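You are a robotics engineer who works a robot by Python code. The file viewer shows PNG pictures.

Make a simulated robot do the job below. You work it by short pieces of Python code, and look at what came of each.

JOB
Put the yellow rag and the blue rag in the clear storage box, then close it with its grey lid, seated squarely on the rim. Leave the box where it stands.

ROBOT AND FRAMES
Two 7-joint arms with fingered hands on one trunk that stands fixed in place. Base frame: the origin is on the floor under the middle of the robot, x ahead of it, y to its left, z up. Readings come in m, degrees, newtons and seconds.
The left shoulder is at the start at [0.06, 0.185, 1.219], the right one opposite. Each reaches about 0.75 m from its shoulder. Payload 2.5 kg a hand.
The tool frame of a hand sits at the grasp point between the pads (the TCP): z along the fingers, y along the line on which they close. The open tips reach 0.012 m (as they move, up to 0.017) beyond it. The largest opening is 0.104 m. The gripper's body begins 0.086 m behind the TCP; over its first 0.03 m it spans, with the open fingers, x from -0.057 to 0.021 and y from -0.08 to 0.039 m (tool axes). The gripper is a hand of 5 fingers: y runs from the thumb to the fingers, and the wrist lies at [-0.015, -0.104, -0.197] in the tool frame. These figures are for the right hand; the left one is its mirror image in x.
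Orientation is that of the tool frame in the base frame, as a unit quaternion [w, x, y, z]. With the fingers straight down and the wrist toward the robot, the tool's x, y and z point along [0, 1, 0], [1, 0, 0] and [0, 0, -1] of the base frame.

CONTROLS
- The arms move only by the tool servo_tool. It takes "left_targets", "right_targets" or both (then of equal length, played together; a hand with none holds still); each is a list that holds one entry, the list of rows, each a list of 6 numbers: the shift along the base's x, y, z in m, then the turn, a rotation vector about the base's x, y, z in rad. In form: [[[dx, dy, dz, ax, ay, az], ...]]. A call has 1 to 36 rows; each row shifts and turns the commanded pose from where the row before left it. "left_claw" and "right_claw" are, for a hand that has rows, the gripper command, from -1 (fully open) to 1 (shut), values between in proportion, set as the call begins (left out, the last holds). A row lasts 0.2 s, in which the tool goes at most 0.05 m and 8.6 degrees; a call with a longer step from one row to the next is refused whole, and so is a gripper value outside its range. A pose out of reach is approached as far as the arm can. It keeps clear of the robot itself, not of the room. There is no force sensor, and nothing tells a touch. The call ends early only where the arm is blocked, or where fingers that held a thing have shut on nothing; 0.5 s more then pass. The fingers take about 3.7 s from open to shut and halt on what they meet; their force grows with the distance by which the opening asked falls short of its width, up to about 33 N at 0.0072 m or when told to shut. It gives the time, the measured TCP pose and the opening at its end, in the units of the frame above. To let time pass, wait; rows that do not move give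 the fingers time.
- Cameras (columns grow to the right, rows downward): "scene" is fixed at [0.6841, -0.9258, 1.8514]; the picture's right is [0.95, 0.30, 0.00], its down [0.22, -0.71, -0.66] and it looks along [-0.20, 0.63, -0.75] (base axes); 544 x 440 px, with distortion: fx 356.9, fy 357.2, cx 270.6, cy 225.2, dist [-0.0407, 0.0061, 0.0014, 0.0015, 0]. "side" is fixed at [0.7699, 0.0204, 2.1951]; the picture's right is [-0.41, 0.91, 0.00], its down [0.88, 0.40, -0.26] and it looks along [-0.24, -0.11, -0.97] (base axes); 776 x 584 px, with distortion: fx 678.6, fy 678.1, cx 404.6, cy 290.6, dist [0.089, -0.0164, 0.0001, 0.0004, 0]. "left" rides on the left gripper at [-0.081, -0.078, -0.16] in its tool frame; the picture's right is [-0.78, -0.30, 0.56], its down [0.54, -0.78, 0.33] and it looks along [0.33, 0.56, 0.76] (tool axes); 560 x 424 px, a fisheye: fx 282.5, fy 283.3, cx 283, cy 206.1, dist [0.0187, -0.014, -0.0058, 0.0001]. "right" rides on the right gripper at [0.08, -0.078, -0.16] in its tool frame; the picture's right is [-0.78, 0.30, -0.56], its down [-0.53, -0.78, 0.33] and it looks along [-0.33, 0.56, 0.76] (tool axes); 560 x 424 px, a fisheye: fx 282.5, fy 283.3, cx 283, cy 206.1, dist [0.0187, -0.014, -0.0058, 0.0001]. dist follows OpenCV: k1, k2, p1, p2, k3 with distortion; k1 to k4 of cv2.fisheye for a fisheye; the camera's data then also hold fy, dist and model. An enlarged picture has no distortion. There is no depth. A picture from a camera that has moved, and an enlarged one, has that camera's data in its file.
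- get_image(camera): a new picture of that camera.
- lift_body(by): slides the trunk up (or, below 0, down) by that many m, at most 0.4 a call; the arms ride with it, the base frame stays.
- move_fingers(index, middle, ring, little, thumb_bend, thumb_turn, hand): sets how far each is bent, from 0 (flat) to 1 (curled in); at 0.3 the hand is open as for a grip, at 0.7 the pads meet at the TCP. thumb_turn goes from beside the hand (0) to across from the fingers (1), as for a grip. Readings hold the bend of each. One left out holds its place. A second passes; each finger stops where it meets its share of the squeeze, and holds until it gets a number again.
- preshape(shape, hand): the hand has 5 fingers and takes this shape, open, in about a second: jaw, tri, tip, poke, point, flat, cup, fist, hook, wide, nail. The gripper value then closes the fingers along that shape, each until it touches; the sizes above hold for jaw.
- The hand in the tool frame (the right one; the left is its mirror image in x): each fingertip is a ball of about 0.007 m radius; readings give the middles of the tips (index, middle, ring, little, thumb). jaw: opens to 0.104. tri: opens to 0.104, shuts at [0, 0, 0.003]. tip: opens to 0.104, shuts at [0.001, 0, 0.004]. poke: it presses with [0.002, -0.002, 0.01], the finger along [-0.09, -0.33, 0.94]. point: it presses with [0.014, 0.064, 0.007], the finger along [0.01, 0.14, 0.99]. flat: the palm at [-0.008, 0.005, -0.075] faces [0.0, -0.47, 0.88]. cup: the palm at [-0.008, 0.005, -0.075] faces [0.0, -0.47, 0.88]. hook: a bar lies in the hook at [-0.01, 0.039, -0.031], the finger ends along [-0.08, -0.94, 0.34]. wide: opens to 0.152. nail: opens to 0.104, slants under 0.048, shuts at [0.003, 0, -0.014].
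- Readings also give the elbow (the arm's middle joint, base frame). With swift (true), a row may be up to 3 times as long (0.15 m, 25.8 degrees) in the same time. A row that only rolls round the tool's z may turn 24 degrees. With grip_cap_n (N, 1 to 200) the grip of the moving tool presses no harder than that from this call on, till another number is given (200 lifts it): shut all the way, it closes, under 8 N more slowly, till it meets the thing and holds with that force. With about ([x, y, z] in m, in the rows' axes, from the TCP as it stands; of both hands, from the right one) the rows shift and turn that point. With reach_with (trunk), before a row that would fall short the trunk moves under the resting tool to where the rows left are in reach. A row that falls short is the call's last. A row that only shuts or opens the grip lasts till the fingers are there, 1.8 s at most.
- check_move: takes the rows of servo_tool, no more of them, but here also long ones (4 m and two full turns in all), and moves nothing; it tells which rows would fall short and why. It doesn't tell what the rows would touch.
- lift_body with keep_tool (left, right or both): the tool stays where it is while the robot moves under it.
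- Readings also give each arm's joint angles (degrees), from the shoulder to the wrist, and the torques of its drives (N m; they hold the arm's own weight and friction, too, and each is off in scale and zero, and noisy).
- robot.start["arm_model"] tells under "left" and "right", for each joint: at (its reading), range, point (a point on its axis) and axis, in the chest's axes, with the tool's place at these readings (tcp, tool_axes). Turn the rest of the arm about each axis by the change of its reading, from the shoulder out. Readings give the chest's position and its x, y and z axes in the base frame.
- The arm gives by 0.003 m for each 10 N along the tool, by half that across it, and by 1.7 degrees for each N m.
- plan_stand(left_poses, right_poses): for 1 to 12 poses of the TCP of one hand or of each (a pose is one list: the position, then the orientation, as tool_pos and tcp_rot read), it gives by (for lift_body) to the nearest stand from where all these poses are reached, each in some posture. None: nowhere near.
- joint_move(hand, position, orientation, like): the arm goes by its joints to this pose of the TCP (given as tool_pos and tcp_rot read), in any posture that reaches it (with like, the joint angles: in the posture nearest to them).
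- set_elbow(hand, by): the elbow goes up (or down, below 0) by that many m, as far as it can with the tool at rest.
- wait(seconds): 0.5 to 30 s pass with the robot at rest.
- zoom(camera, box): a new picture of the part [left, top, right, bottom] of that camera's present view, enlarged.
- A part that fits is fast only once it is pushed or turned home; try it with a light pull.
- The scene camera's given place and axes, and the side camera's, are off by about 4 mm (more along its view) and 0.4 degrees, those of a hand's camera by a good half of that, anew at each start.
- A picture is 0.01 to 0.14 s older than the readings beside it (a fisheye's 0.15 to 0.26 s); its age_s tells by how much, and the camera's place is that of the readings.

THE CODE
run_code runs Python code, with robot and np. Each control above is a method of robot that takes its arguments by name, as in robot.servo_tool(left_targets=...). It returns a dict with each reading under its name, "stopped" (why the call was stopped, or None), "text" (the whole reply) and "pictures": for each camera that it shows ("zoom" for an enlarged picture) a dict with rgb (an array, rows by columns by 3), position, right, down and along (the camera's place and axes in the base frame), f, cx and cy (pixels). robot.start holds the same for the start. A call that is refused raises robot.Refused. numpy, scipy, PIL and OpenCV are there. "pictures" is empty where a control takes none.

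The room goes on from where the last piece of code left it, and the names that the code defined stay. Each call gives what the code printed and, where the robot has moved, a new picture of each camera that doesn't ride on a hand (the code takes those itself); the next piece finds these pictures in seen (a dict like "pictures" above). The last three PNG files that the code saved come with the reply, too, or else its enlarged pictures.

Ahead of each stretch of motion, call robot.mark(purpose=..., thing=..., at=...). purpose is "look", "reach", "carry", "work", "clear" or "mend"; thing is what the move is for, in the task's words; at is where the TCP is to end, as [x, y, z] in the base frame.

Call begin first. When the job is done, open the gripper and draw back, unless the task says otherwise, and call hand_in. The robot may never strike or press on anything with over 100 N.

Request:
begin()

```text
The code runs in /workdir/runs/start0.
clock: 0.0
left_tool_pos: [0.4637, 0.0941, 1.3942]
left_tcp_rot: [-0.001, 0.707, 0.707, 0.0]
left_finger_gap: 0.1034
left_shape: jaw
left_bend: [0.3, 0.3, 0.3, 0.3, 0.3, 0.97]
left_fingertips: [[-0.0064, 0.0583, 0.0028], [0.0111, 0.0594, 0.0036], [0.0277, 0.0596, 0.0003], [0.0434, 0.0576, -0.0193], [-0.0003, -0.0589, 0.0011]]
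left_joint angles: [128.3, 14.7, -59.9, 55.9, 72.9, -115.5, 37.6]
left_joint torques: [13.27, -0.07, 3.58, -0.39, -0.55, 0.55, 0.0]
left_elbow: [0.2612, 0.2383, 1.3933]
right_tool_pos: [0.3376, -0.294, 1.3942]
right_tcp_rot: [0.0, 0.708, 0.707, -0.001]
right_finger_gap: 0.1037
right_shape: jaw
right_bend: [0.3, 0.3, 0.3, 0.3, 0.3, 0.97]
right_fingertips: [[0.006, 0.0584, 0.0025], [-0.0108, 0.0586, 0.004], [-0.0281, 0.0584, -0.0004], [-0.0427, 0.0572, -0.0188], [0.0002, -0.0589, 0.0019]]
right_joint angles: [6.3, 134.2, 38.9, 80.0, 126.4, -95.3, 17.9]
right_joint torques: [2.79, 3.93, 3.67, -3.09, -0.21, 0.79, -0.01]
right_elbow: [0.052, -0.3682, 1.4197]
trunk travel left (down, up): [-0.774, 0.076]
chest position: [0.0039, -0.0016, 1.2189]
chest axes: [[1.0, -0.0004, -0.0029], [0.0004, 1.0, 0.0011], [0.0029, -0.0011, 1.0]]
at 0 s; pictures: scene, side
```

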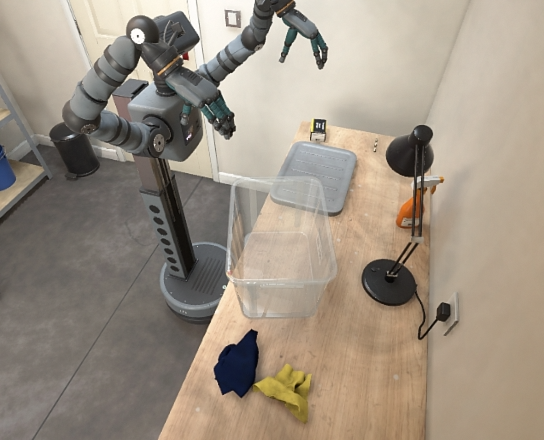

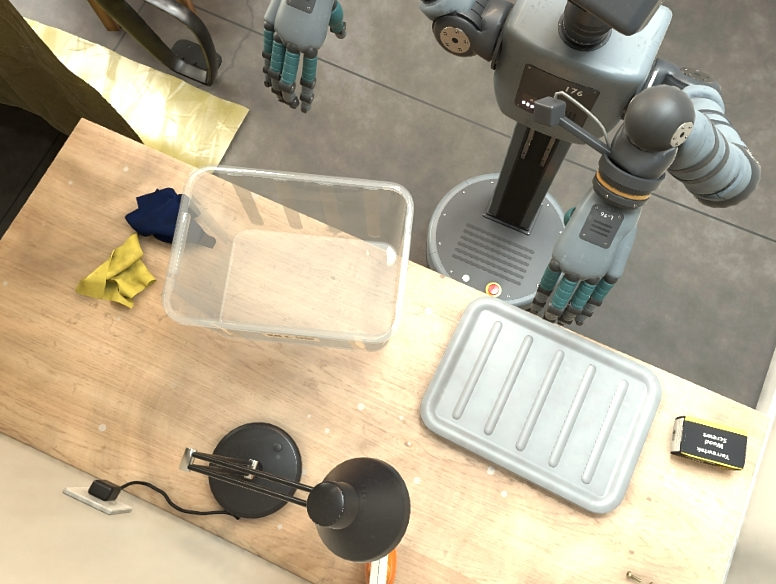

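```python
print(robot.start.keys())
for k,v in robot.start.items():
    if k not in ('pictures','text'): print(k, v)
for c,p in robot.start['pictures'].items():
    print(c, {k:(v if k!='rgb' else v.shape) for k,v in p.items()})
from PIL import Image
import cv2
z1=robot.zoom(camera='side', box=[400,270,690,530]); 
z2=robot.zoom(camera='side', box=[140,130,440,370]); 
z3=robot.zoom(camera='scene', box=[250,120,390,230]); 
for z in (z1,z2,z3):
    print({k:(v if k!='rgb' else v.shape) for k,v in z['pictures']['zoom'].items()})
```

```text
dict_keys(['stopped', 'text', 'clock', 'left_tool_pos', 'left_tcp_rot', 'left_finger_gap', 'left_shape', 'left_bend', 'left_fingertips', 'left_joint angles', 'left_joint torques', 'left_elbow', 'right_tool_pos', 'right_tcp_rot', 'right_finger_gap', 'right_shape', 'right_bend', 'right_fingertips', 'right_joint angles', 'right_joint torques', 'right_elbow', 'trunk travel left (down, up)', 'chest position', 'chest axes', 'pictures', 'arm_model'])
stopped None
clock 0.0
left_tool_pos [0.4637, 0.0941, 1.3942]
left_tcp_rot [-0.001, 0.707, 0.707, 0.0]
left_finger_gap 0.1034
left_shape jaw
left_bend [0.3, 0.3, 0.3, 0.3, 0.3, 0.97]
left_fingertips [[-0.0064, 0.0583, 0.0028], [0.0111, 0.0594, 0.0036], [0.0277, 0.0596, 0.0003], [0.0434, 0.0576, -0.0193], [-0.0003, -0.0589, 0.0011]]
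left_joint angles [128.3, 14.7, -59.9, 55.9, 72.9, -115.5, 37.6]
left_joint torques [13.27, -0.07, 3.58, -0.39, -0.55, 0.55, 0.0]
left_elbow [0.2612, 0.2383, 1.3933]
right_tool_pos [0.3376, -0.294, 1.3942]
right_tcp_rot [0.0, 0.708, 0.707, -0.001]
right_finger_gap 0.1037
right_shape jaw
right_bend [0.3, 0.3, 0.3, 0.3, 0.3, 0.97]
right_fingertips [[0.006, 0.0584, 0.0025], [-0.0108, 0.0586, 0.004], [-0.0281, 0.0584, -0.0004], [-0.0427, 0.0572, -0.0188], [0.0002, -0.0589, 0.0019]]
right_joint angles [6.3, 134.2, 38.9, 80.0, 126.4, -95.3, 17.9]
right_joint torques [2.79, 3.93, 3.67, -3.09, -0.21, 0.79, -0.01]
right_elbow [0.052, -0.3682, 1.4197]
trunk travel left (down, up) [-0.774, 0.076]
chest position [0.0039, -0.0016, 1.2189]
chest axes [[1.0, -0.0004, -0.0029], [0.0004, 1.0, 0.0011], [0.0029, -0.0011, 1.0]]
arm_model {'left': {'at': [128.33, 14.74, -59.93, 55.87, 72.85, -115.48, 37.55], 'range': [[-66.0, 170.0], [-23.0, 147.0], [-147.0, 147.0], [2.0, 144.0], [-164.0, 164.0], [-115.0, 115.0], [-172.0, 172.0]], 'point': [[0.0565, 0.1261, 0.0], [0.0565, 0.1863, -0.0001], [0.1178, 0.207, 0.0487], [0.2581, 0.2384, 0.173], [0.2974, 0.2072, 0.2403], [0.351, 0.112, 0.375], [0.3843, 0.1119, 0.3312]], 'axis': [[0.0, -1.0, 0.0011], [-0.6224, 0.0008, 0.7827], [-0.7569, -0.255, -0.6017], [0.6384, -0.4852, -0.5975], [-0.3092, 0.5493, -0.7764], [-0.4853, -0.7932, -0.3679], [-0.6053, 0.0011, 0.796]], 'slides': [False, False, False, False, False, False, False], 'tcp': [0.4563, 0.0967, 0.1782], 'tool_axes': [[0.0002, 1.0, -0.0013], [1.0, -0.0001, 0.0044], [0.0044, -0.0013, -1.0]]}, 'right': {'at': [6.33, 134.22, 38.86, 79.95, 126.43, -95.28, 17.92], 'range': [[-66.0, 170.0], [-23.0, 147.0], [-147.0, 147.0], [2.0, 144.0], [-164.0, 164.0], [-115.0, 115.0], [-172.0, 172.0]], 'point': [[0.0565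, -0.1235, 0.0003], [0.0565, -0.1837, 0.0003], [0.0501, -0.2417, 0.0565], [0.0497, -0.3682, 0.1983], [0.1025, -0.3588, 0.2629], [0.2236, -0.3057, 0.3751], [0.2569, -0.3058, 0.3314]], 'axis': [[0.0, -1.0, 0.0011], [-0.9936, -0.0001, -0.113], [-0.0788, -0.7159, 0.6937], [-0.6864, 0.5436, 0.483], [0.6981, 0.3065, 0.6471], [0.2437, -0.9515, 0.1879], [0.6062, -0.0018, -0.7953]], 'slides': [False, False, False, False, False, False, False], 'tcp': [0.3291, -0.2911, 0.1784], 'tool_axes': [[0.001, 1.0, -0.0015], [1.0, -0.001, 0.0055], [0.0055, -0.0015, -1.0]]}}
scene {'position': array([ 0.6841, -0.9258,  1.8514]), 'right': array([0.9543, 0.2988, 0.    ]), 'down': array([ 0.2238, -0.7148, -0.6625]), 'along': array([-0.1979,  0.6323, -0.749 ]), 'f': 356.9, 'cx': 270.6, 'cy': 225.2, 'fy': 357.2, 'dist': array([-0.0407,  0.0061,  0.0014,  0.0015,  0.    ]), 'model': 'radial', 'age_s': 0.033, 'rgb': (440, 544, 3)}
right {'position': array([ 0.2602, -0.2144,  1.5539]), 'right': array([ 0.297 , -0.777 ,  0.5551]), 'down': array([-0.7774, -0.5344, -0.332 ]), 'along': array([ 0.5546, -0.3329, -0.7627]), 'f': 282.5, 'cx': 283.0, 'cy': 206.1, 'fy': 283.3, 'dist': array([ 0.0187, -0.014 , -0.0058,  0.0001]), 'model': 'fisheye', 'age_s': 0.22, 'rgb': (424, 560, 3)}
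left {'position': array([0.3864, 0.0138, 1.5544]), 'right': array([-0.2958, -0.7761, -0.557 ]), 'down': array([-0.778 ,  0.5341, -0.3309]), 'along': array([ 0.5543,  0.3354, -0.7617]), 'f': 282.5, 'cx': 283.0, 'cy': 206.1, 'fy': 283.3, 'dist': array([ 0.0187, -0.014 , -0.0058,  0.0001]), 'model': 'fisheye', 'age_s': 0.245, 'rgb': (424, 560, 3)}
side {'position': array([0.7699, 0.0204, 2.1951]), 'right': array([-0.4111,  0.9116,  0.    ]), 'down': array([ 0.8799,  0.3968, -0.2612]), 'along': array([-0.2381, -0.1074, -0.9653]), 'f': 678.6, 'cx': 404.6, 'cy': 290.6, 'fy': 678.1, 'dist': array([ 0.089 , -0.0164,  0.0001,  0.0004,  0.    ]), 'model': 'radial', 'age_s': 0.049, 'rgb': (584, 776, 3)}
{'position': array([0.7699, 0.0204, 2.1951]), 'right': array([-0.4111,  0.9116,  0.    ]), 'down': array([ 0.8799,  0.3968, -0.2612]), 'along': array([-0.2381, -0.1074, -0.9653]), 'f': 1537.2, 'cx': 74.8, 'cy': 46.6, 'age_s': 0.049, 'rgb': (584, 776, 3)}
{'position': array([0.7699, 0.0204, 2.1951]), 'right': array([-0.4111,  0.9116,  0.    ]), 'down': array([ 0.8799,  0.3968, -0.2612]), 'along': array([-0.2381, -0.1074, -0.9653]), 'f': 1655.6, 'cx': 663.5, 'cy': 389.9, 'age_s': 0.049, 'rgb': (584, 776, 3)}
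{'position': array([ 0.6841, -0.9258,  1.8514]), 'right': array([0.9543, 0.2988, 0.    ]), 'down': array([ 0.2238, -0.7148, -0.6625]), 'along': array([-0.1979,  0.6323, -0.749 ]), 'f': 1376.6, 'cx': 80.1, 'cy': 415.8, 'age_s': 0.033, 'rgb': (442, 544, 3)}
at 0 s; pictures: 002_zoom.png, 003_zoom.png, 004_zoom.png
```

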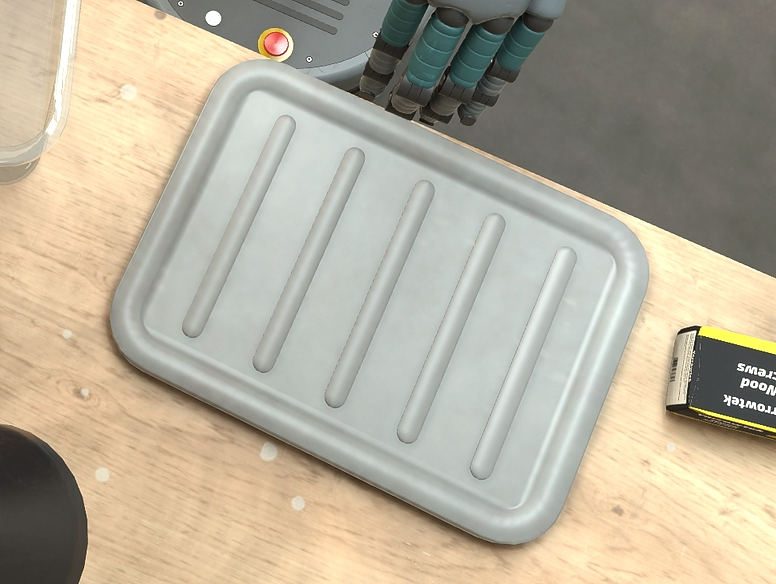

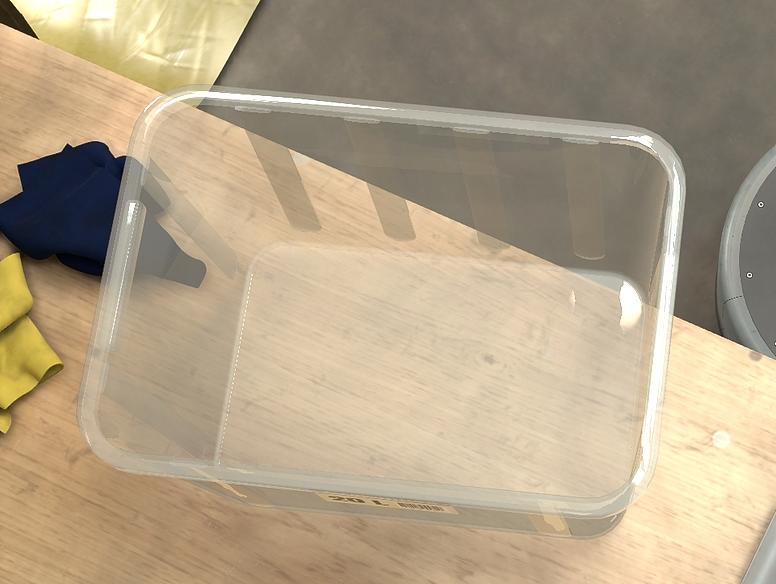

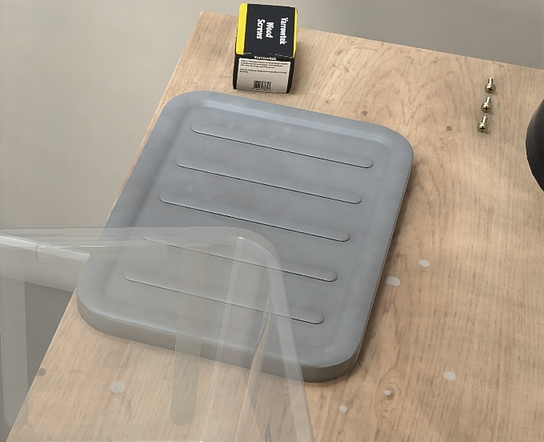

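```python
Z={'side_lid':z1['pictures']['zoom'],'side_box':z2['pictures']['zoom'],'scene_lid':z3['pictures']['zoom']}
S0=robot.start['pictures']
def save(p,name,scale=1):
    im=Image.fromarray(p['rgb'] if isinstance(p,dict) else p)
    if scale!=1: im=im.resize((int(im.width*scale),int(im.height*scale)),Image.BICUBIC)
    im.save(name)
save(S0['left'],'l0.png',2); save(S0['right'],'r0.png',2)
Z['scene_box']=robot.zoom(camera='scene', box=[200,165,360,330])['pictures']['zoom']
save(Z['scene_box'],'sb.png',2)
def ray(p,uv):
    u,v=uv
    K=np.array([[p['f'],0,p['cx']],[0,p.get('fy',p['f']),p['cy']],[0,0,1.]])
    pt=np.array([[[u,v]]],float)
    if p.get('model')=='fisheye':
        x,y=cv2.fisheye.undistortPoints(pt,K,np.array(p['dist'],float))[0,0]
    elif p.get('model')=='radial':
        x,y=cv2.undistortPoints(pt,K,np.array(p['dist'],float))[0,0]
    else:
        x=(u-p['cx'])/p['f']; y=(v-p['cy'])/p['f']
    d=np.array(p['right'])*x+np.array(p['down'])*y+np.array(p['along'])
    return np.array(p['position'],float),d/np.linalg.norm(d)
def onz(p,uv,z):
    o,d=ray(p,uv); return o+d*(z-o[2])/d[2]
def tri(*obs):
    A=np.zeros((3,3));b=np.zeros(3);rs=[]
    for p,uv in obs:
        o,d=ray(p,uv);M=np.eye(3)-np.outer(d,d);A+=M;b+=M@o;rs.append((o,M))
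    X=np.linalg.solve(A,b)
    return X,[float(np.linalg.norm(M@(X-o))) for o,M in rs]
def proj(p,X):
    X=np.atleast_2d(np.array(X,float))
    Rm=np.array([p['right'],p['down'],p['along']],float)
    Xc=(X-np.array(p['position']))@Rm.T
    K=np.array([[p['f'],0,p['cx']],[0,p.get('fy',p['f']),p['cy']],[0,0,1.]])
    if p.get('model')=='fisheye':
        r=np.hypot(Xc[:,0],Xc[:,1]);th=np.arctan2(r,Xc[:,2]);k=p['dist']
        td=th*(1+k[0]*th**2+k[1]*th**4+k[2]*th**6+k[3]*th**8)
        return np.c_[K[0,0]*td*Xc[:,0]/r+K[0,2],K[1,1]*td*Xc[:,1]/r+K[1,2]]
    dist=np.array(p['dist'],float) if p.get('model')=='radial' else np.zeros(5)
    return cv2.projectPoints(Xc,np.zeros(3),np.zeros(3),K,dist)[0][:,0]
np.set_printoptions(precision=4,suppress=True)
print(tri((Z['side_lid'],(268.5,452)),(Z['scene_lid'],(393,282))))
print(tri((Z['side_lid'],(297.5,503)),(Z['scene_lid'],(424,263.5))))
print(tri((Z['side_lid'],(102.5,474.5)),(Z['scene_lid'],(450,376))))
print(tri((Z['side_lid'],(127.5,91.5)),(Z['scene_lid'],(117.5,387.5))))
print(tri((Z['side_lid'],(67,334)),(Z['scene_lid'],(343,408))))
print(tri((S0['side'],(102,427.5)),(S0['scene'],(396,377))))
```

```text
(array([0.6883, 0.1632, 0.8819]), [0.008123055950009962, 0.008123055950009906])
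(array([0.7154, 0.2003, 0.8826]), [0.008720891298981336, 0.00872089129898123])
(array([0.7611, 0.0456, 0.8839]), [0.008056120273713463, 0.00805612027371342])
(array([ 0.4586, -0.0666,  0.8856]), [0.006255736079037168, 0.0062557360790370786])
(array([ 0.6699, -0.0281,  0.8857]), [0.007701359102738163, 0.007701359102738014])
(array([ 0.9109, -0.5257,  0.8929]), [0.007555470328497593, 0.007555470328497397])
at 0 s; pictures: l0.png, r0.png, sb.png
```

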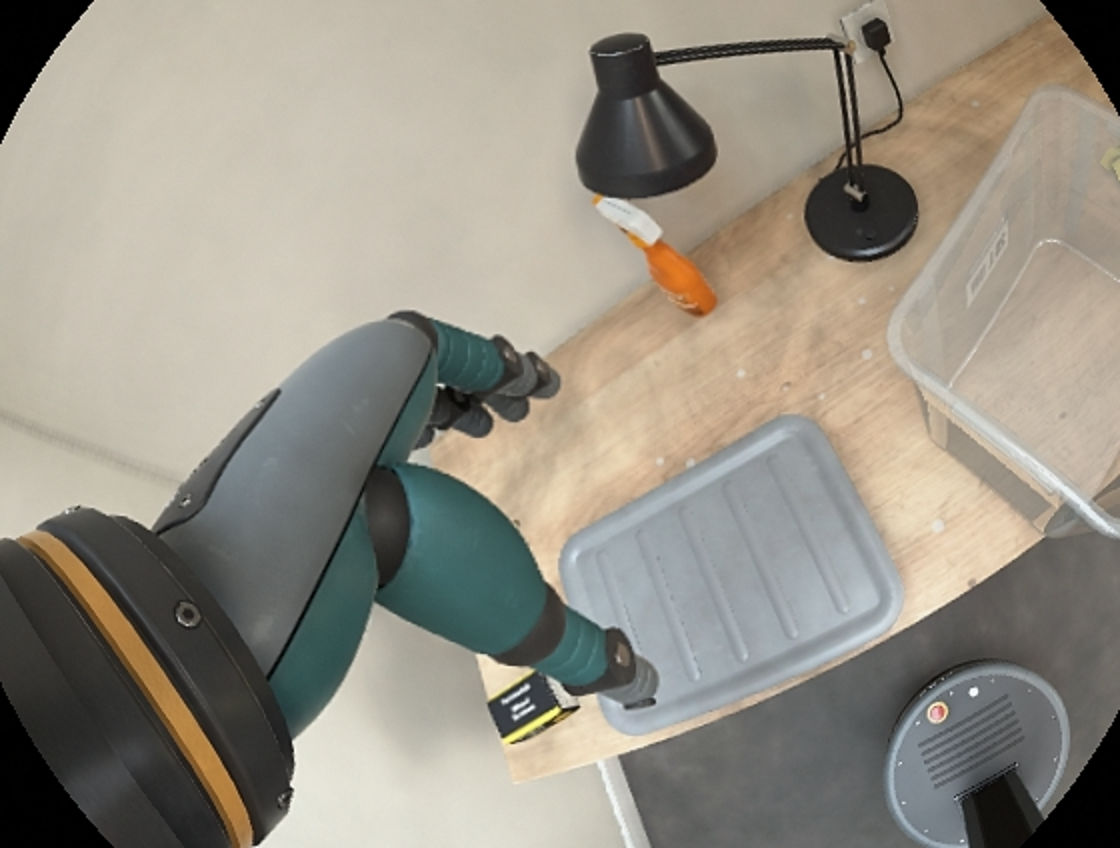

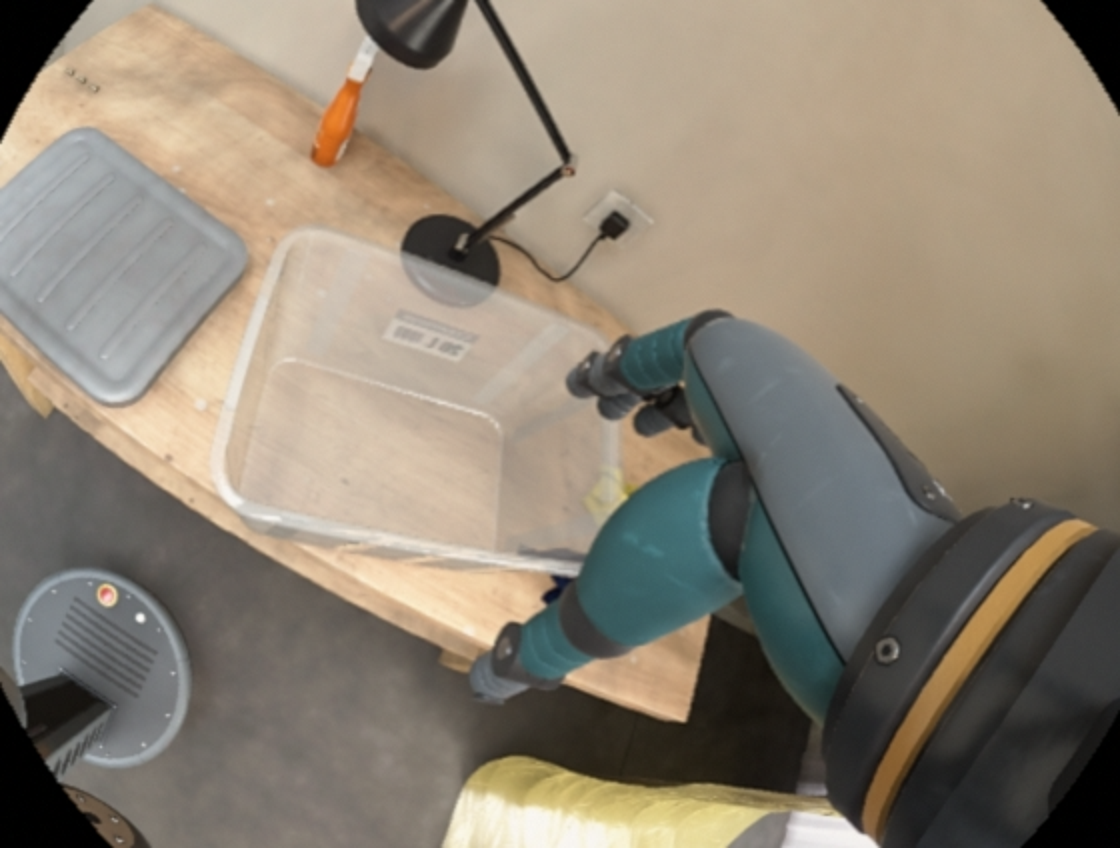

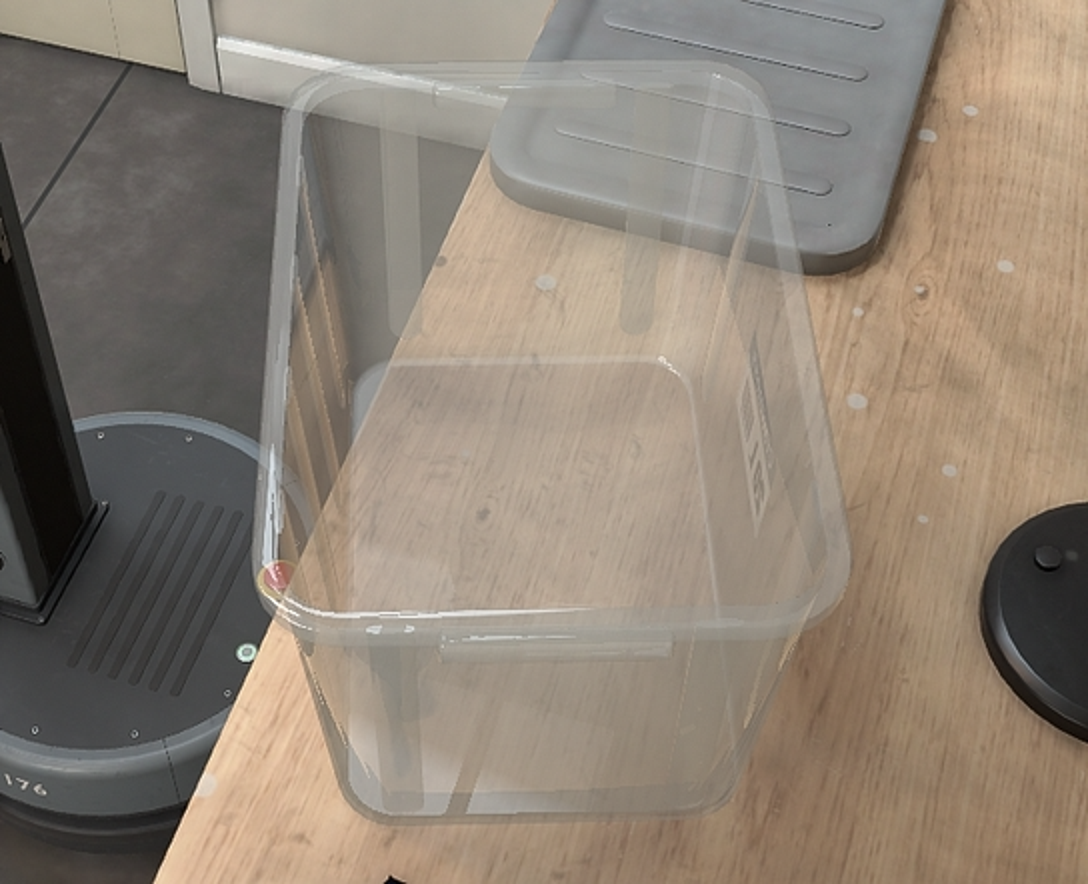

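```python
import time
t0=time.time()
def zoom(cam,box):
    p=robot.zoom(camera=cam,box=[int(b) for b in box])['pictures']['zoom']; p['cam']=cam; return p
T={'side':[],'scene':[],'left':[],'right':[]}
for x0 in range(0,776-100,194):
    for y0 in (146,292,438):
        T['side'].append(zoom('side',[x0,y0,x0+194,y0+146]))
for (x0,y0) in [(270,115),(320,115),(250,190),(320,200),(200,270),(310,290),(160,330),(290,330)]:
    T['scene'].append(zoom('scene',[x0,y0,x0+136,y0+110]))
for (x0,y0) in [(220,170),(320,120),(400,60),(300,200),(400,170),(240,290),(380,250)]:
    T['left'].append(zoom('left',[x0,y0,x0+140,y0+106]))
for (x0,y0) in [(10,0),(0,80),(90,50),(40,160),(130,150),(220,260),(220,100)]:
    T['right'].append(zoom('right',[x0,y0,x0+140,y0+106]))
print(time.time()-t0)
print({k:(v if k!='rgb' else v.shape) for k,v in T['left'][0].items()})
def ortho(ps,z,xr=(0.3,1.1),yr=(-0.9,0.7),res=0.001):
    xs=np.arange(xr[0],xr[1],res);ys=np.arange(yr[0],yr[1],res)
    Yg,Xg=np.meshgrid(ys,xs)
    P=np.c_[Xg.ravel(),Yg.ravel(),np.full(Xg.size,z)]
    out=np.zeros(Xg.shape+(3,),np.uint8)
    for p in ps:
        Rm=np.array([p['right'],p['down'],p['along']],float)
        Xc=(P-p['position'])@Rm.T
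        if p.get('model'): uv=proj(p,P)
        else: uv=np.c_[Xc[:,0]/Xc[:,2]*p['f']+p['cx'],Xc[:,1]/Xc[:,2]*p['f']+p['cy']]
        u=uv[:,0].reshape(Xg.shape).astype(np.float32);v=uv[:,1].reshape(Xg.shape).astype(np.float32)
        h,w=p['rgb'].shape[:2]
        m=(u>=0)&(u<=w-1)&(v>=0)&(v<=h-1)&(Xc[:,2].reshape(Xg.shape)>0)
        im=cv2.remap(np.ascontiguousarray(p['rgb']),u,v,cv2.INTER_LINEAR)
        out[m]=im[m]
    return out
O={c:ortho(T[c],0.885) for c in T}
save(np.vstack([O['side'],O['scene']]),'o1.png'); save(np.vstack([O['left'],O['right']]),'o2.png')
```

```text
47.61666131019592
{'position': array([0.3864, 0.0138, 1.5544]), 'right': array([-0.2958, -0.7761, -0.557 ]), 'down': array([-0.778 ,  0.5341, -0.3309]), 'along': array([ 0.5543,  0.3354, -0.7617]), 'f': 1085.7, 'cx': 250.7, 'cy': 211.1, 'age_s': 0.245, 'rgb': (560, 560, 3), 'cam': 'left'}
at 0 s; pictures: o1.png, o2.png
```

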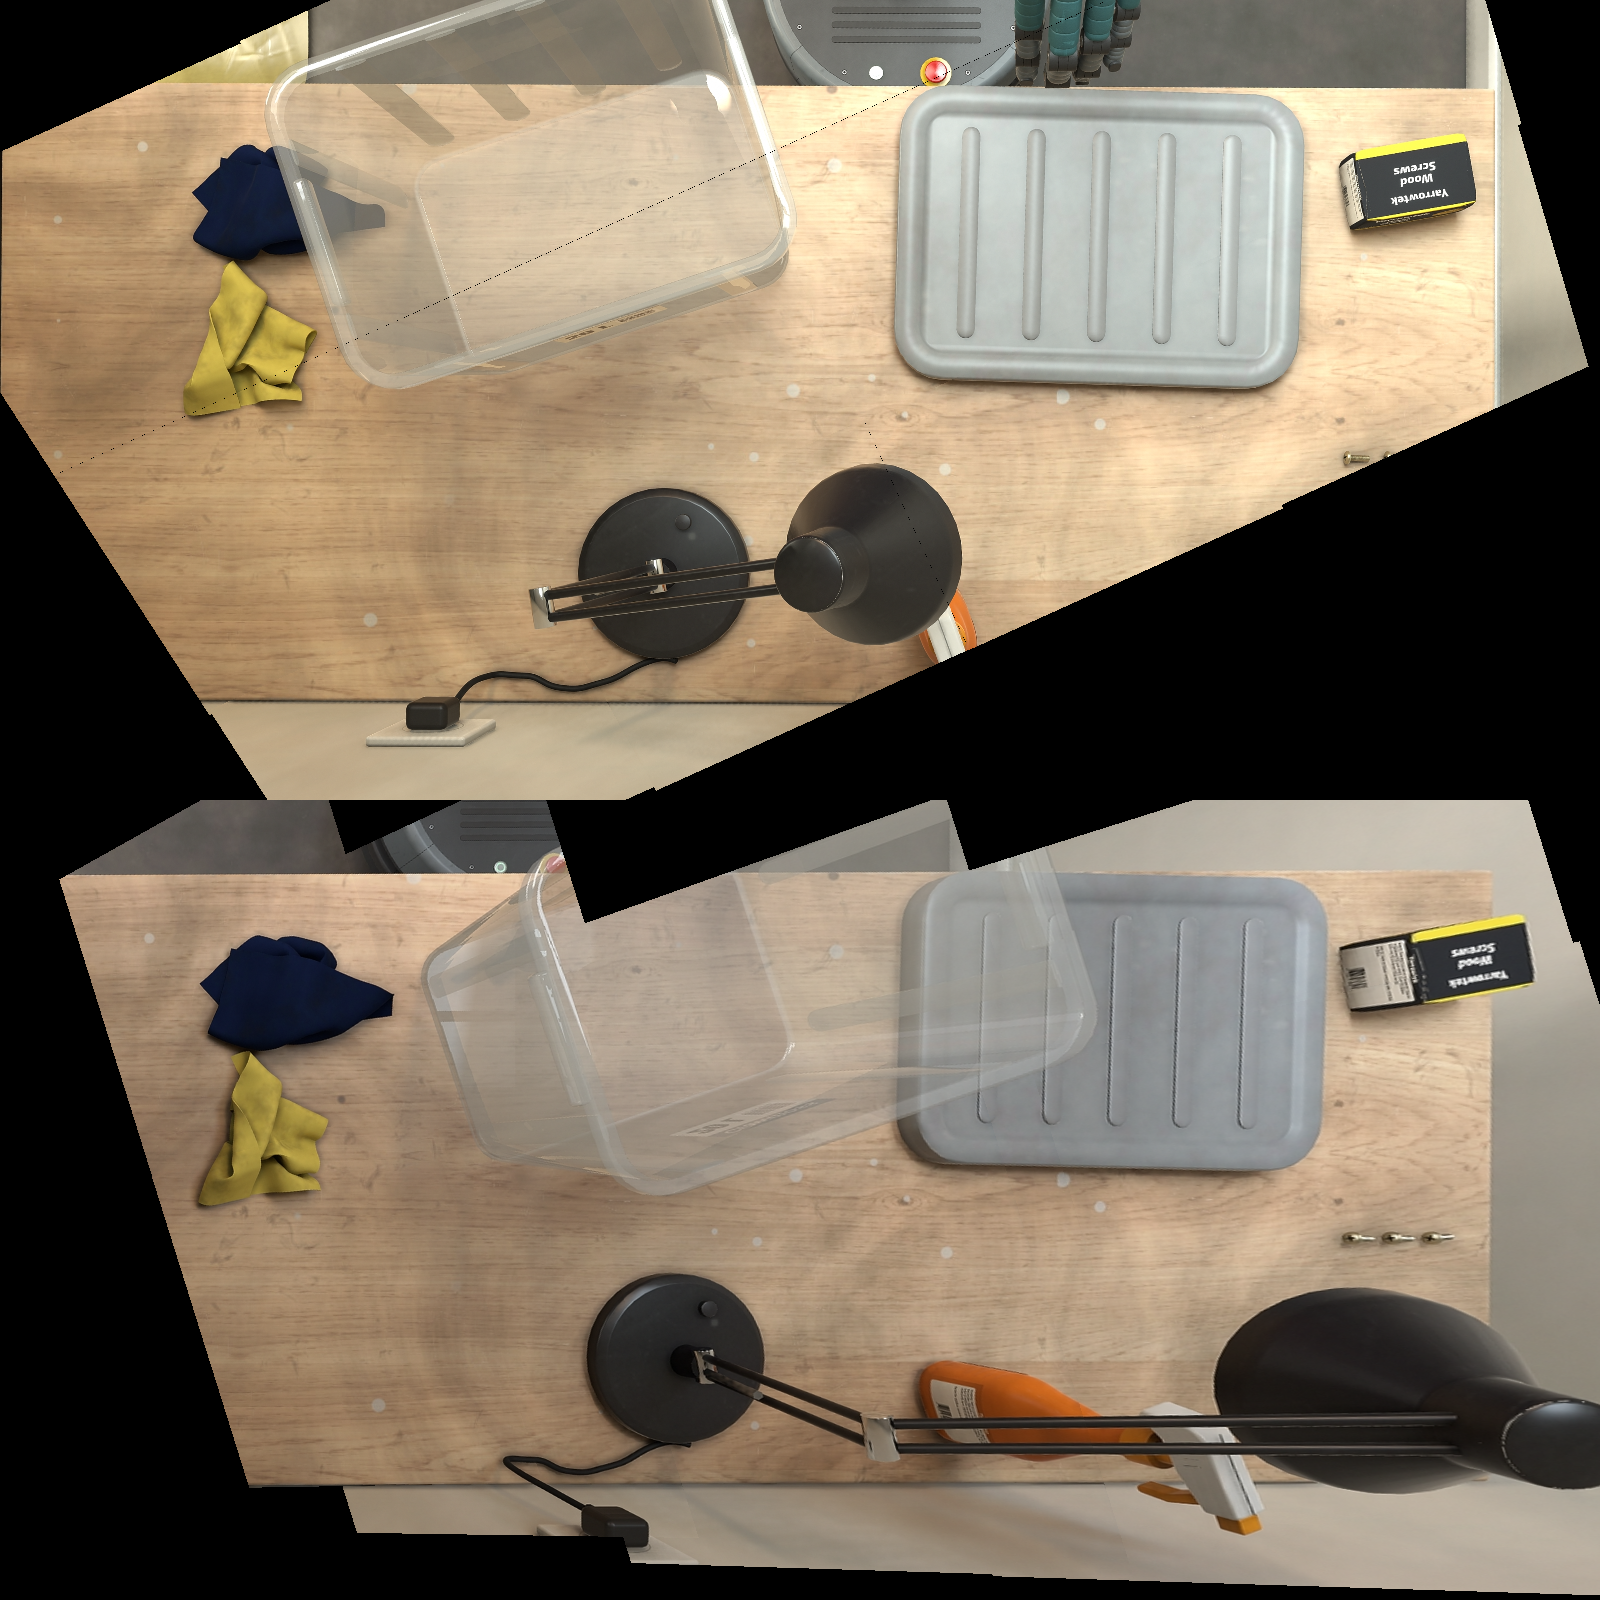

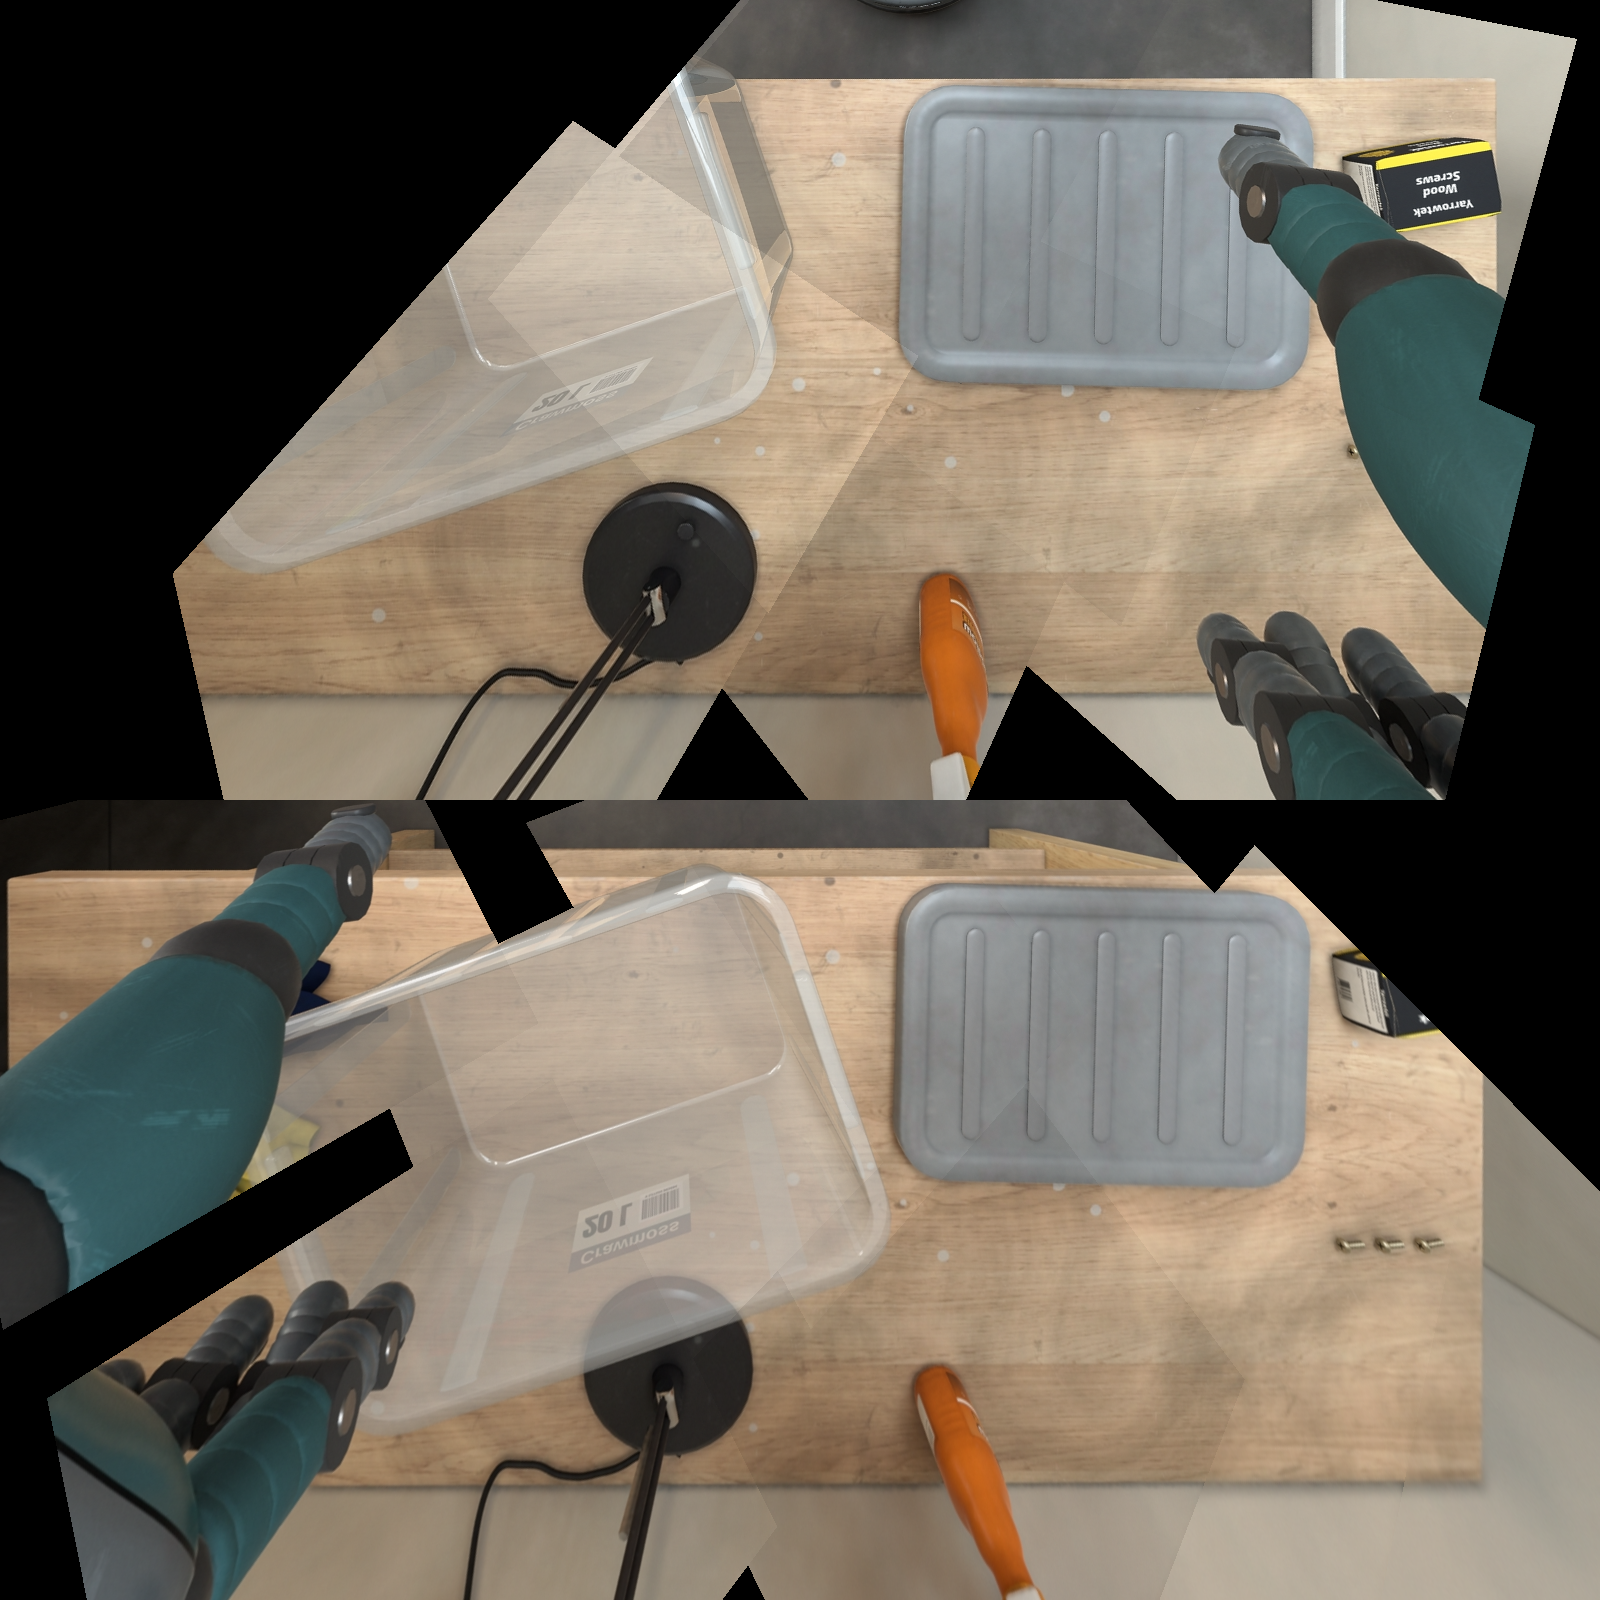

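```python
from scipy.optimize import least_squares
from scipy.spatial.transform import Rotation as R
def hp(im,s1=1.2,s2=8):
    g=im[...,2].astype(np.float32); return (cv2.GaussianBlur(g,(0,0),s1)-cv2.GaussianBlur(g,(0,0),s2))/(cv2.GaussianBlur(g,(0,0),s2)+10)
H={c:hp(O[c]) for c in O}
dots={ # col,row in ortho
 'a':dict(side=(143,147),scene=(149,138),right=(147,142)),
 'b':dict(side=(835,165),scene=(837,152),left=(838,159),right=(833,157)),
 'c':dict(side=(793,391),scene=(796,376),left=(798,385),right=(793,380)),
 'd':dict(side=(1100,424),scene=(1100,407),left=(1105,416),right=(1096,410)),
 'e':dict(side=(945,469),scene=(947,452),left=(951,462),right=(943,455)),
 'f':dict(side=(754,457),scene=(757,441),left=(760,451),right=(755,445)),
 'g':dict(side=(370,620),scene=(378,605),left=(379,615),right=(377,609)),
 'h':dict(side=(751,643),scene=(755,625),left=(758,636),right=(753,628)),
 'i':dict(side=(905,415),scene=(907,399),left=(910,409),right=(903,403)),
 'j':dict(side=(1363,257),scene=(1362,239),right=(1355,244)),
 'k':dict(side=(58,220),right=(63,215)),
 'l':dict(side=(711,446),scene=(714,431),left=(717,440)),
 'm':dict(side=(634,182),scene=(637,170),left=(637,177),right=(633,175)),
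 'n':dict(side=(832,90),scene=(834,76),left=(835,84),right=(830,81)),
}
def match(Ha,pa,Hb,pb,r=12,s=4):
    t=Ha[pa[1]-r:pa[1]+r+1,pa[0]-r:pa[0]+r+1]; w=Hb[pb[1]-r-s:pb[1]+r+s+1,pb[0]-r-s:pb[0]+r+s+1]
    m=cv2.matchTemplate(w,t,cv2.TM_CCOEFF_NORMED); _,mx,_,l=cv2.minMaxLoc(m); x,y=l
    if not(0<x<2*s and 0<y<2*s): return None,mx
    dx=0.5*(m[y,x-1]-m[y,x+1])/(m[y,x-1]-2*mx+m[y,x+1]);dy=0.5*(m[y-1,x]-m[y+1,x])/(m[y-1,x]-2*mx+m[y+1,x])
    return (pb[0]-s+x+dx,pb[1]-s+y+dy),mx
def o2w(cr,z=0.885): return np.array([0.3+cr[1]*0.001,-0.9+cr[0]*0.001,z])
ties=[]
for k,d in dots.items():
    ob={'side':o2w(d['side'])}
    for c in d:
        if c=='side':continue
        q,mx=match(H['side'],d['side'],H[c],d[c],r=10 if k!='n' else 5)
        if q is not None and mx>0.6: ob[c]=o2w(q)
        else: ob[c]=o2w(d[c]); print('manual',k,c,mx)
    ties.append((k,ob,True))
ties.append(('corner',{'side':o2w((1494,89.5)),'scene':o2w((1492,71)),'left':o2w((1495.5,79))},True))
ties.append(('btn',{'side':o2w((684,522)),'scene':o2w((709.5,508.5)),'left':o2w((685,532))},False))
ties.append(('led',{'side':o2w((876,72.5)),'scene':o2w((500.5,67))},False))
cams=['side','scene','left','right']
C0={c:np.array(S0[c]['position']) for c in cams}
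sig={'side':(0.004,0.4),'scene':(0.004,0.4),'left':(0.0025,0.25),'right':(0.0025,0.25)}
def res(x):
    r=[];zt=x[24]
    for i,c in enumerate(cams):
        r+=list(x[6*i:6*i+3]/sig[c][0]);r+=list(x[6*i+3:6*i+6]/np.radians(sig[c][1]))
    for j,(k,ob,pl) in enumerate(ties):
        X=x[25+3*j:28+3*j]
        if pl: r.append((X[2]-zt)/0.0002)
        for c,P in ob.items():
            i=cams.index(c);d=P-C0[c];d/=np.linalg.norm(d);d=R.from_rotvec(x[6*i+3:6*i+6]).apply(d)
            v=X-C0[c]-x[6*i:6*i+3]; r+=list((v-d*(v@d))/(0.0004 if pl else 0.001))
    return np.array(r)
x0=np.r_[np.zeros(24),0.885,np.concatenate([t[1]['side'] for t in ties])]
s=least_squares(res,x0)
cov=np.linalg.inv(s.jac.T@s.jac)
for i,c in enumerate(cams): print(c,s.x[6*i:6*i+3],np.degrees(s.x[6*i+3:6*i+6]))
print('z',s.x[24],np.sqrt(cov[24,24]),s.cost,len(s.fun))
for j,t in enumerate(ties): print(t[0],s.x[25+3*j:28+3*j],np.sqrt(np.diag(cov)[25+3*j:28+3*j]))
za=zoom('scene',[170,80,250,145]);zb=zoom('scene',[265,10,345,75]);zc=zoom('side',[240,0,400,120])
```

```text
manual g right 0.4497133791446686
manual n left 0.5849587321281433
side [-0.0009  0.0029 -0.0063] [0.0518 0.2568 0.2871]
scene [ 0.0014 -0.003   0.0041] [-0.0228 -0.3491 -0.1291]
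left [ 0.0006 -0.0012 -0.0021] [ 0.0235  0.0094 -0.0836]
right [-0.0008  0.0012  0.0029] [ 0.1763 -0.1763 -0.0235]
z 0.8831240498565125 0.003256377347064191 12.97776083847841 216
a [ 0.4451 -0.7524  0.8831] [0.0021 0.0026 0.0033]
b [ 0.4595 -0.0623  0.8831] [0.0017 0.0018 0.0033]
c [ 0.685  -0.1028  0.8831] [0.0019 0.0018 0.0033]
d [0.7166 0.2033 0.8831] [0.0022 0.0024 0.0033]
e [0.7621 0.0491 0.8832] [0.0022 0.0021 0.0033]
f [ 0.7511 -0.1416  0.8831] [0.002  0.0018 0.0033]
g [ 0.9153 -0.5228  0.8831] [0.0025 0.0023 0.0033]
h [ 0.9363 -0.1433  0.8831] [0.0025 0.002  0.0033]
i [0.7085 0.0089 0.8831] [0.002  0.0019 0.0033]
j [0.5486 0.465  0.8832] [0.0023 0.0031 0.0033]
k [ 0.5183 -0.8365  0.8831] [0.0022 0.0029 0.0033]
l [ 0.7404 -0.1843  0.8831] [0.002  0.0018 0.0033]
m [ 0.4775 -0.2628  0.8832] [0.0017 0.0017 0.0033]
n [ 0.3848 -0.0657  0.8832] [0.0017 0.0018 0.0033]
corner [0.3805 0.595  0.8831] [0.0025 0.0035 0.0033]
btn [ 0.8153 -0.2073  0.9074] [0.0022 0.002  0.0034]
led [ 0.1651 -0.0445  0.2291] [0.0026 0.0025 0.0062]
at 0 s; pictures: 040_zoom.png, 041_zoom.png, 042_zoom.png
```

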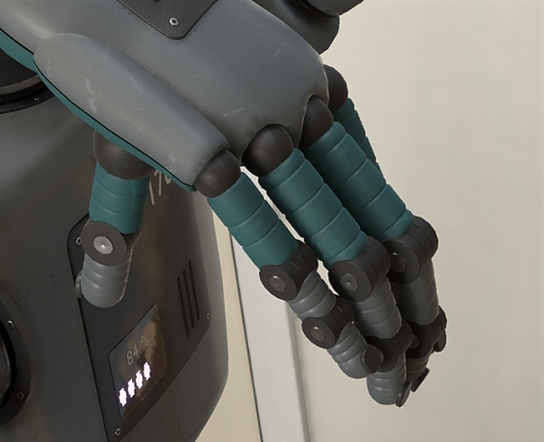

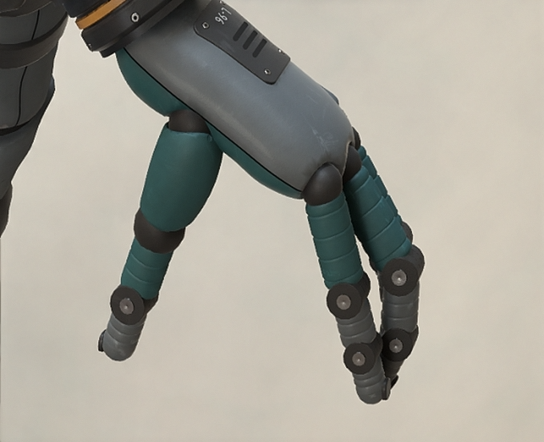

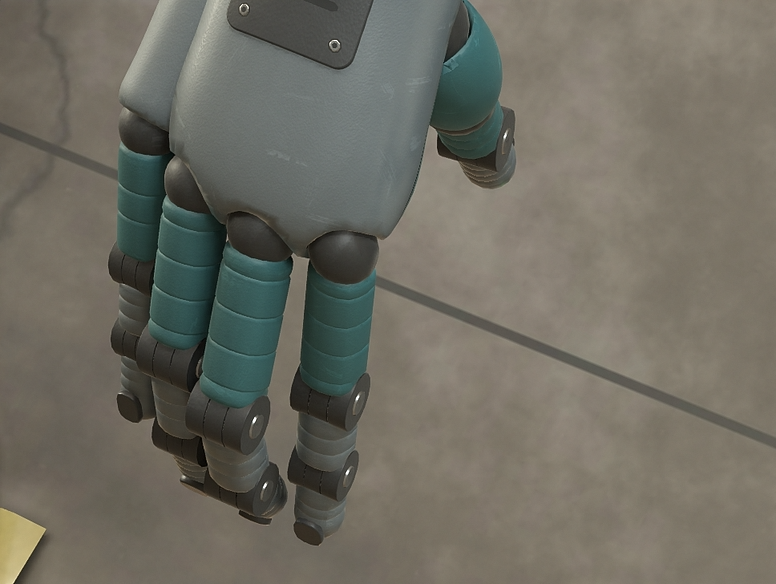

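```python
CAL={c:s.x[6*i:6*i+6].copy() for i,c in enumerate(cams)}
def Q(q): return R.from_quat([q[1],q[2],q[3],q[0]])
def toq(r):
    x,y,z,w=r.as_quat(); return [float(w),float(x),float(y),float(z)]
def cor(p,cam=None):
    cam=cam or p['cam']; q=dict(p); t=CAL[cam][:3]; w=CAL[cam][3:]
    if cam in('left','right'):
        A0=np.array([S0[cam][k] for k in('right','down','along')]); A=np.array([p[k] for k in('right','down','along')])
        t=A.T@A0@t; w=A.T@A0@w
    r=R.from_rotvec(w)
    q['position']=np.array(p['position'])+t
    for k in('right','down','along'): q[k]=r.apply(np.array(p[k]))
    return q
def tips(st,h): return np.array(st[h+'_tool_pos'])+Q(st[h+'_tcp_rot']).apply(np.array(st[h+'_fingertips']))
def drawtips(p,st,hs=('left','right'),sc=2):
    im=cv2.resize(np.ascontiguousarray(p['rgb']),None,fx=sc,fy=sc,interpolation=cv2.INTER_CUBIC)
    for h in hs:
        for X in tips(st,h):
            uv=(proj(p,X)[0]+0.5)*sc-0.5; d=(X-p['position'])@p['along']
            if d>0 and np.abs(uv).max()<5000: cv2.circle(im,(int(round(uv[0])),int(round(uv[1]))),int(0.007*p['f']/d*sc),(255,0,0),1)
    return im
for n,z in (('a',za),('b',zb),('c',zc)): save(drawtips(cor(z),robot.start),n+'.png')
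```

```text
at 0 s; pictures: a.png, b.png, c.png
```

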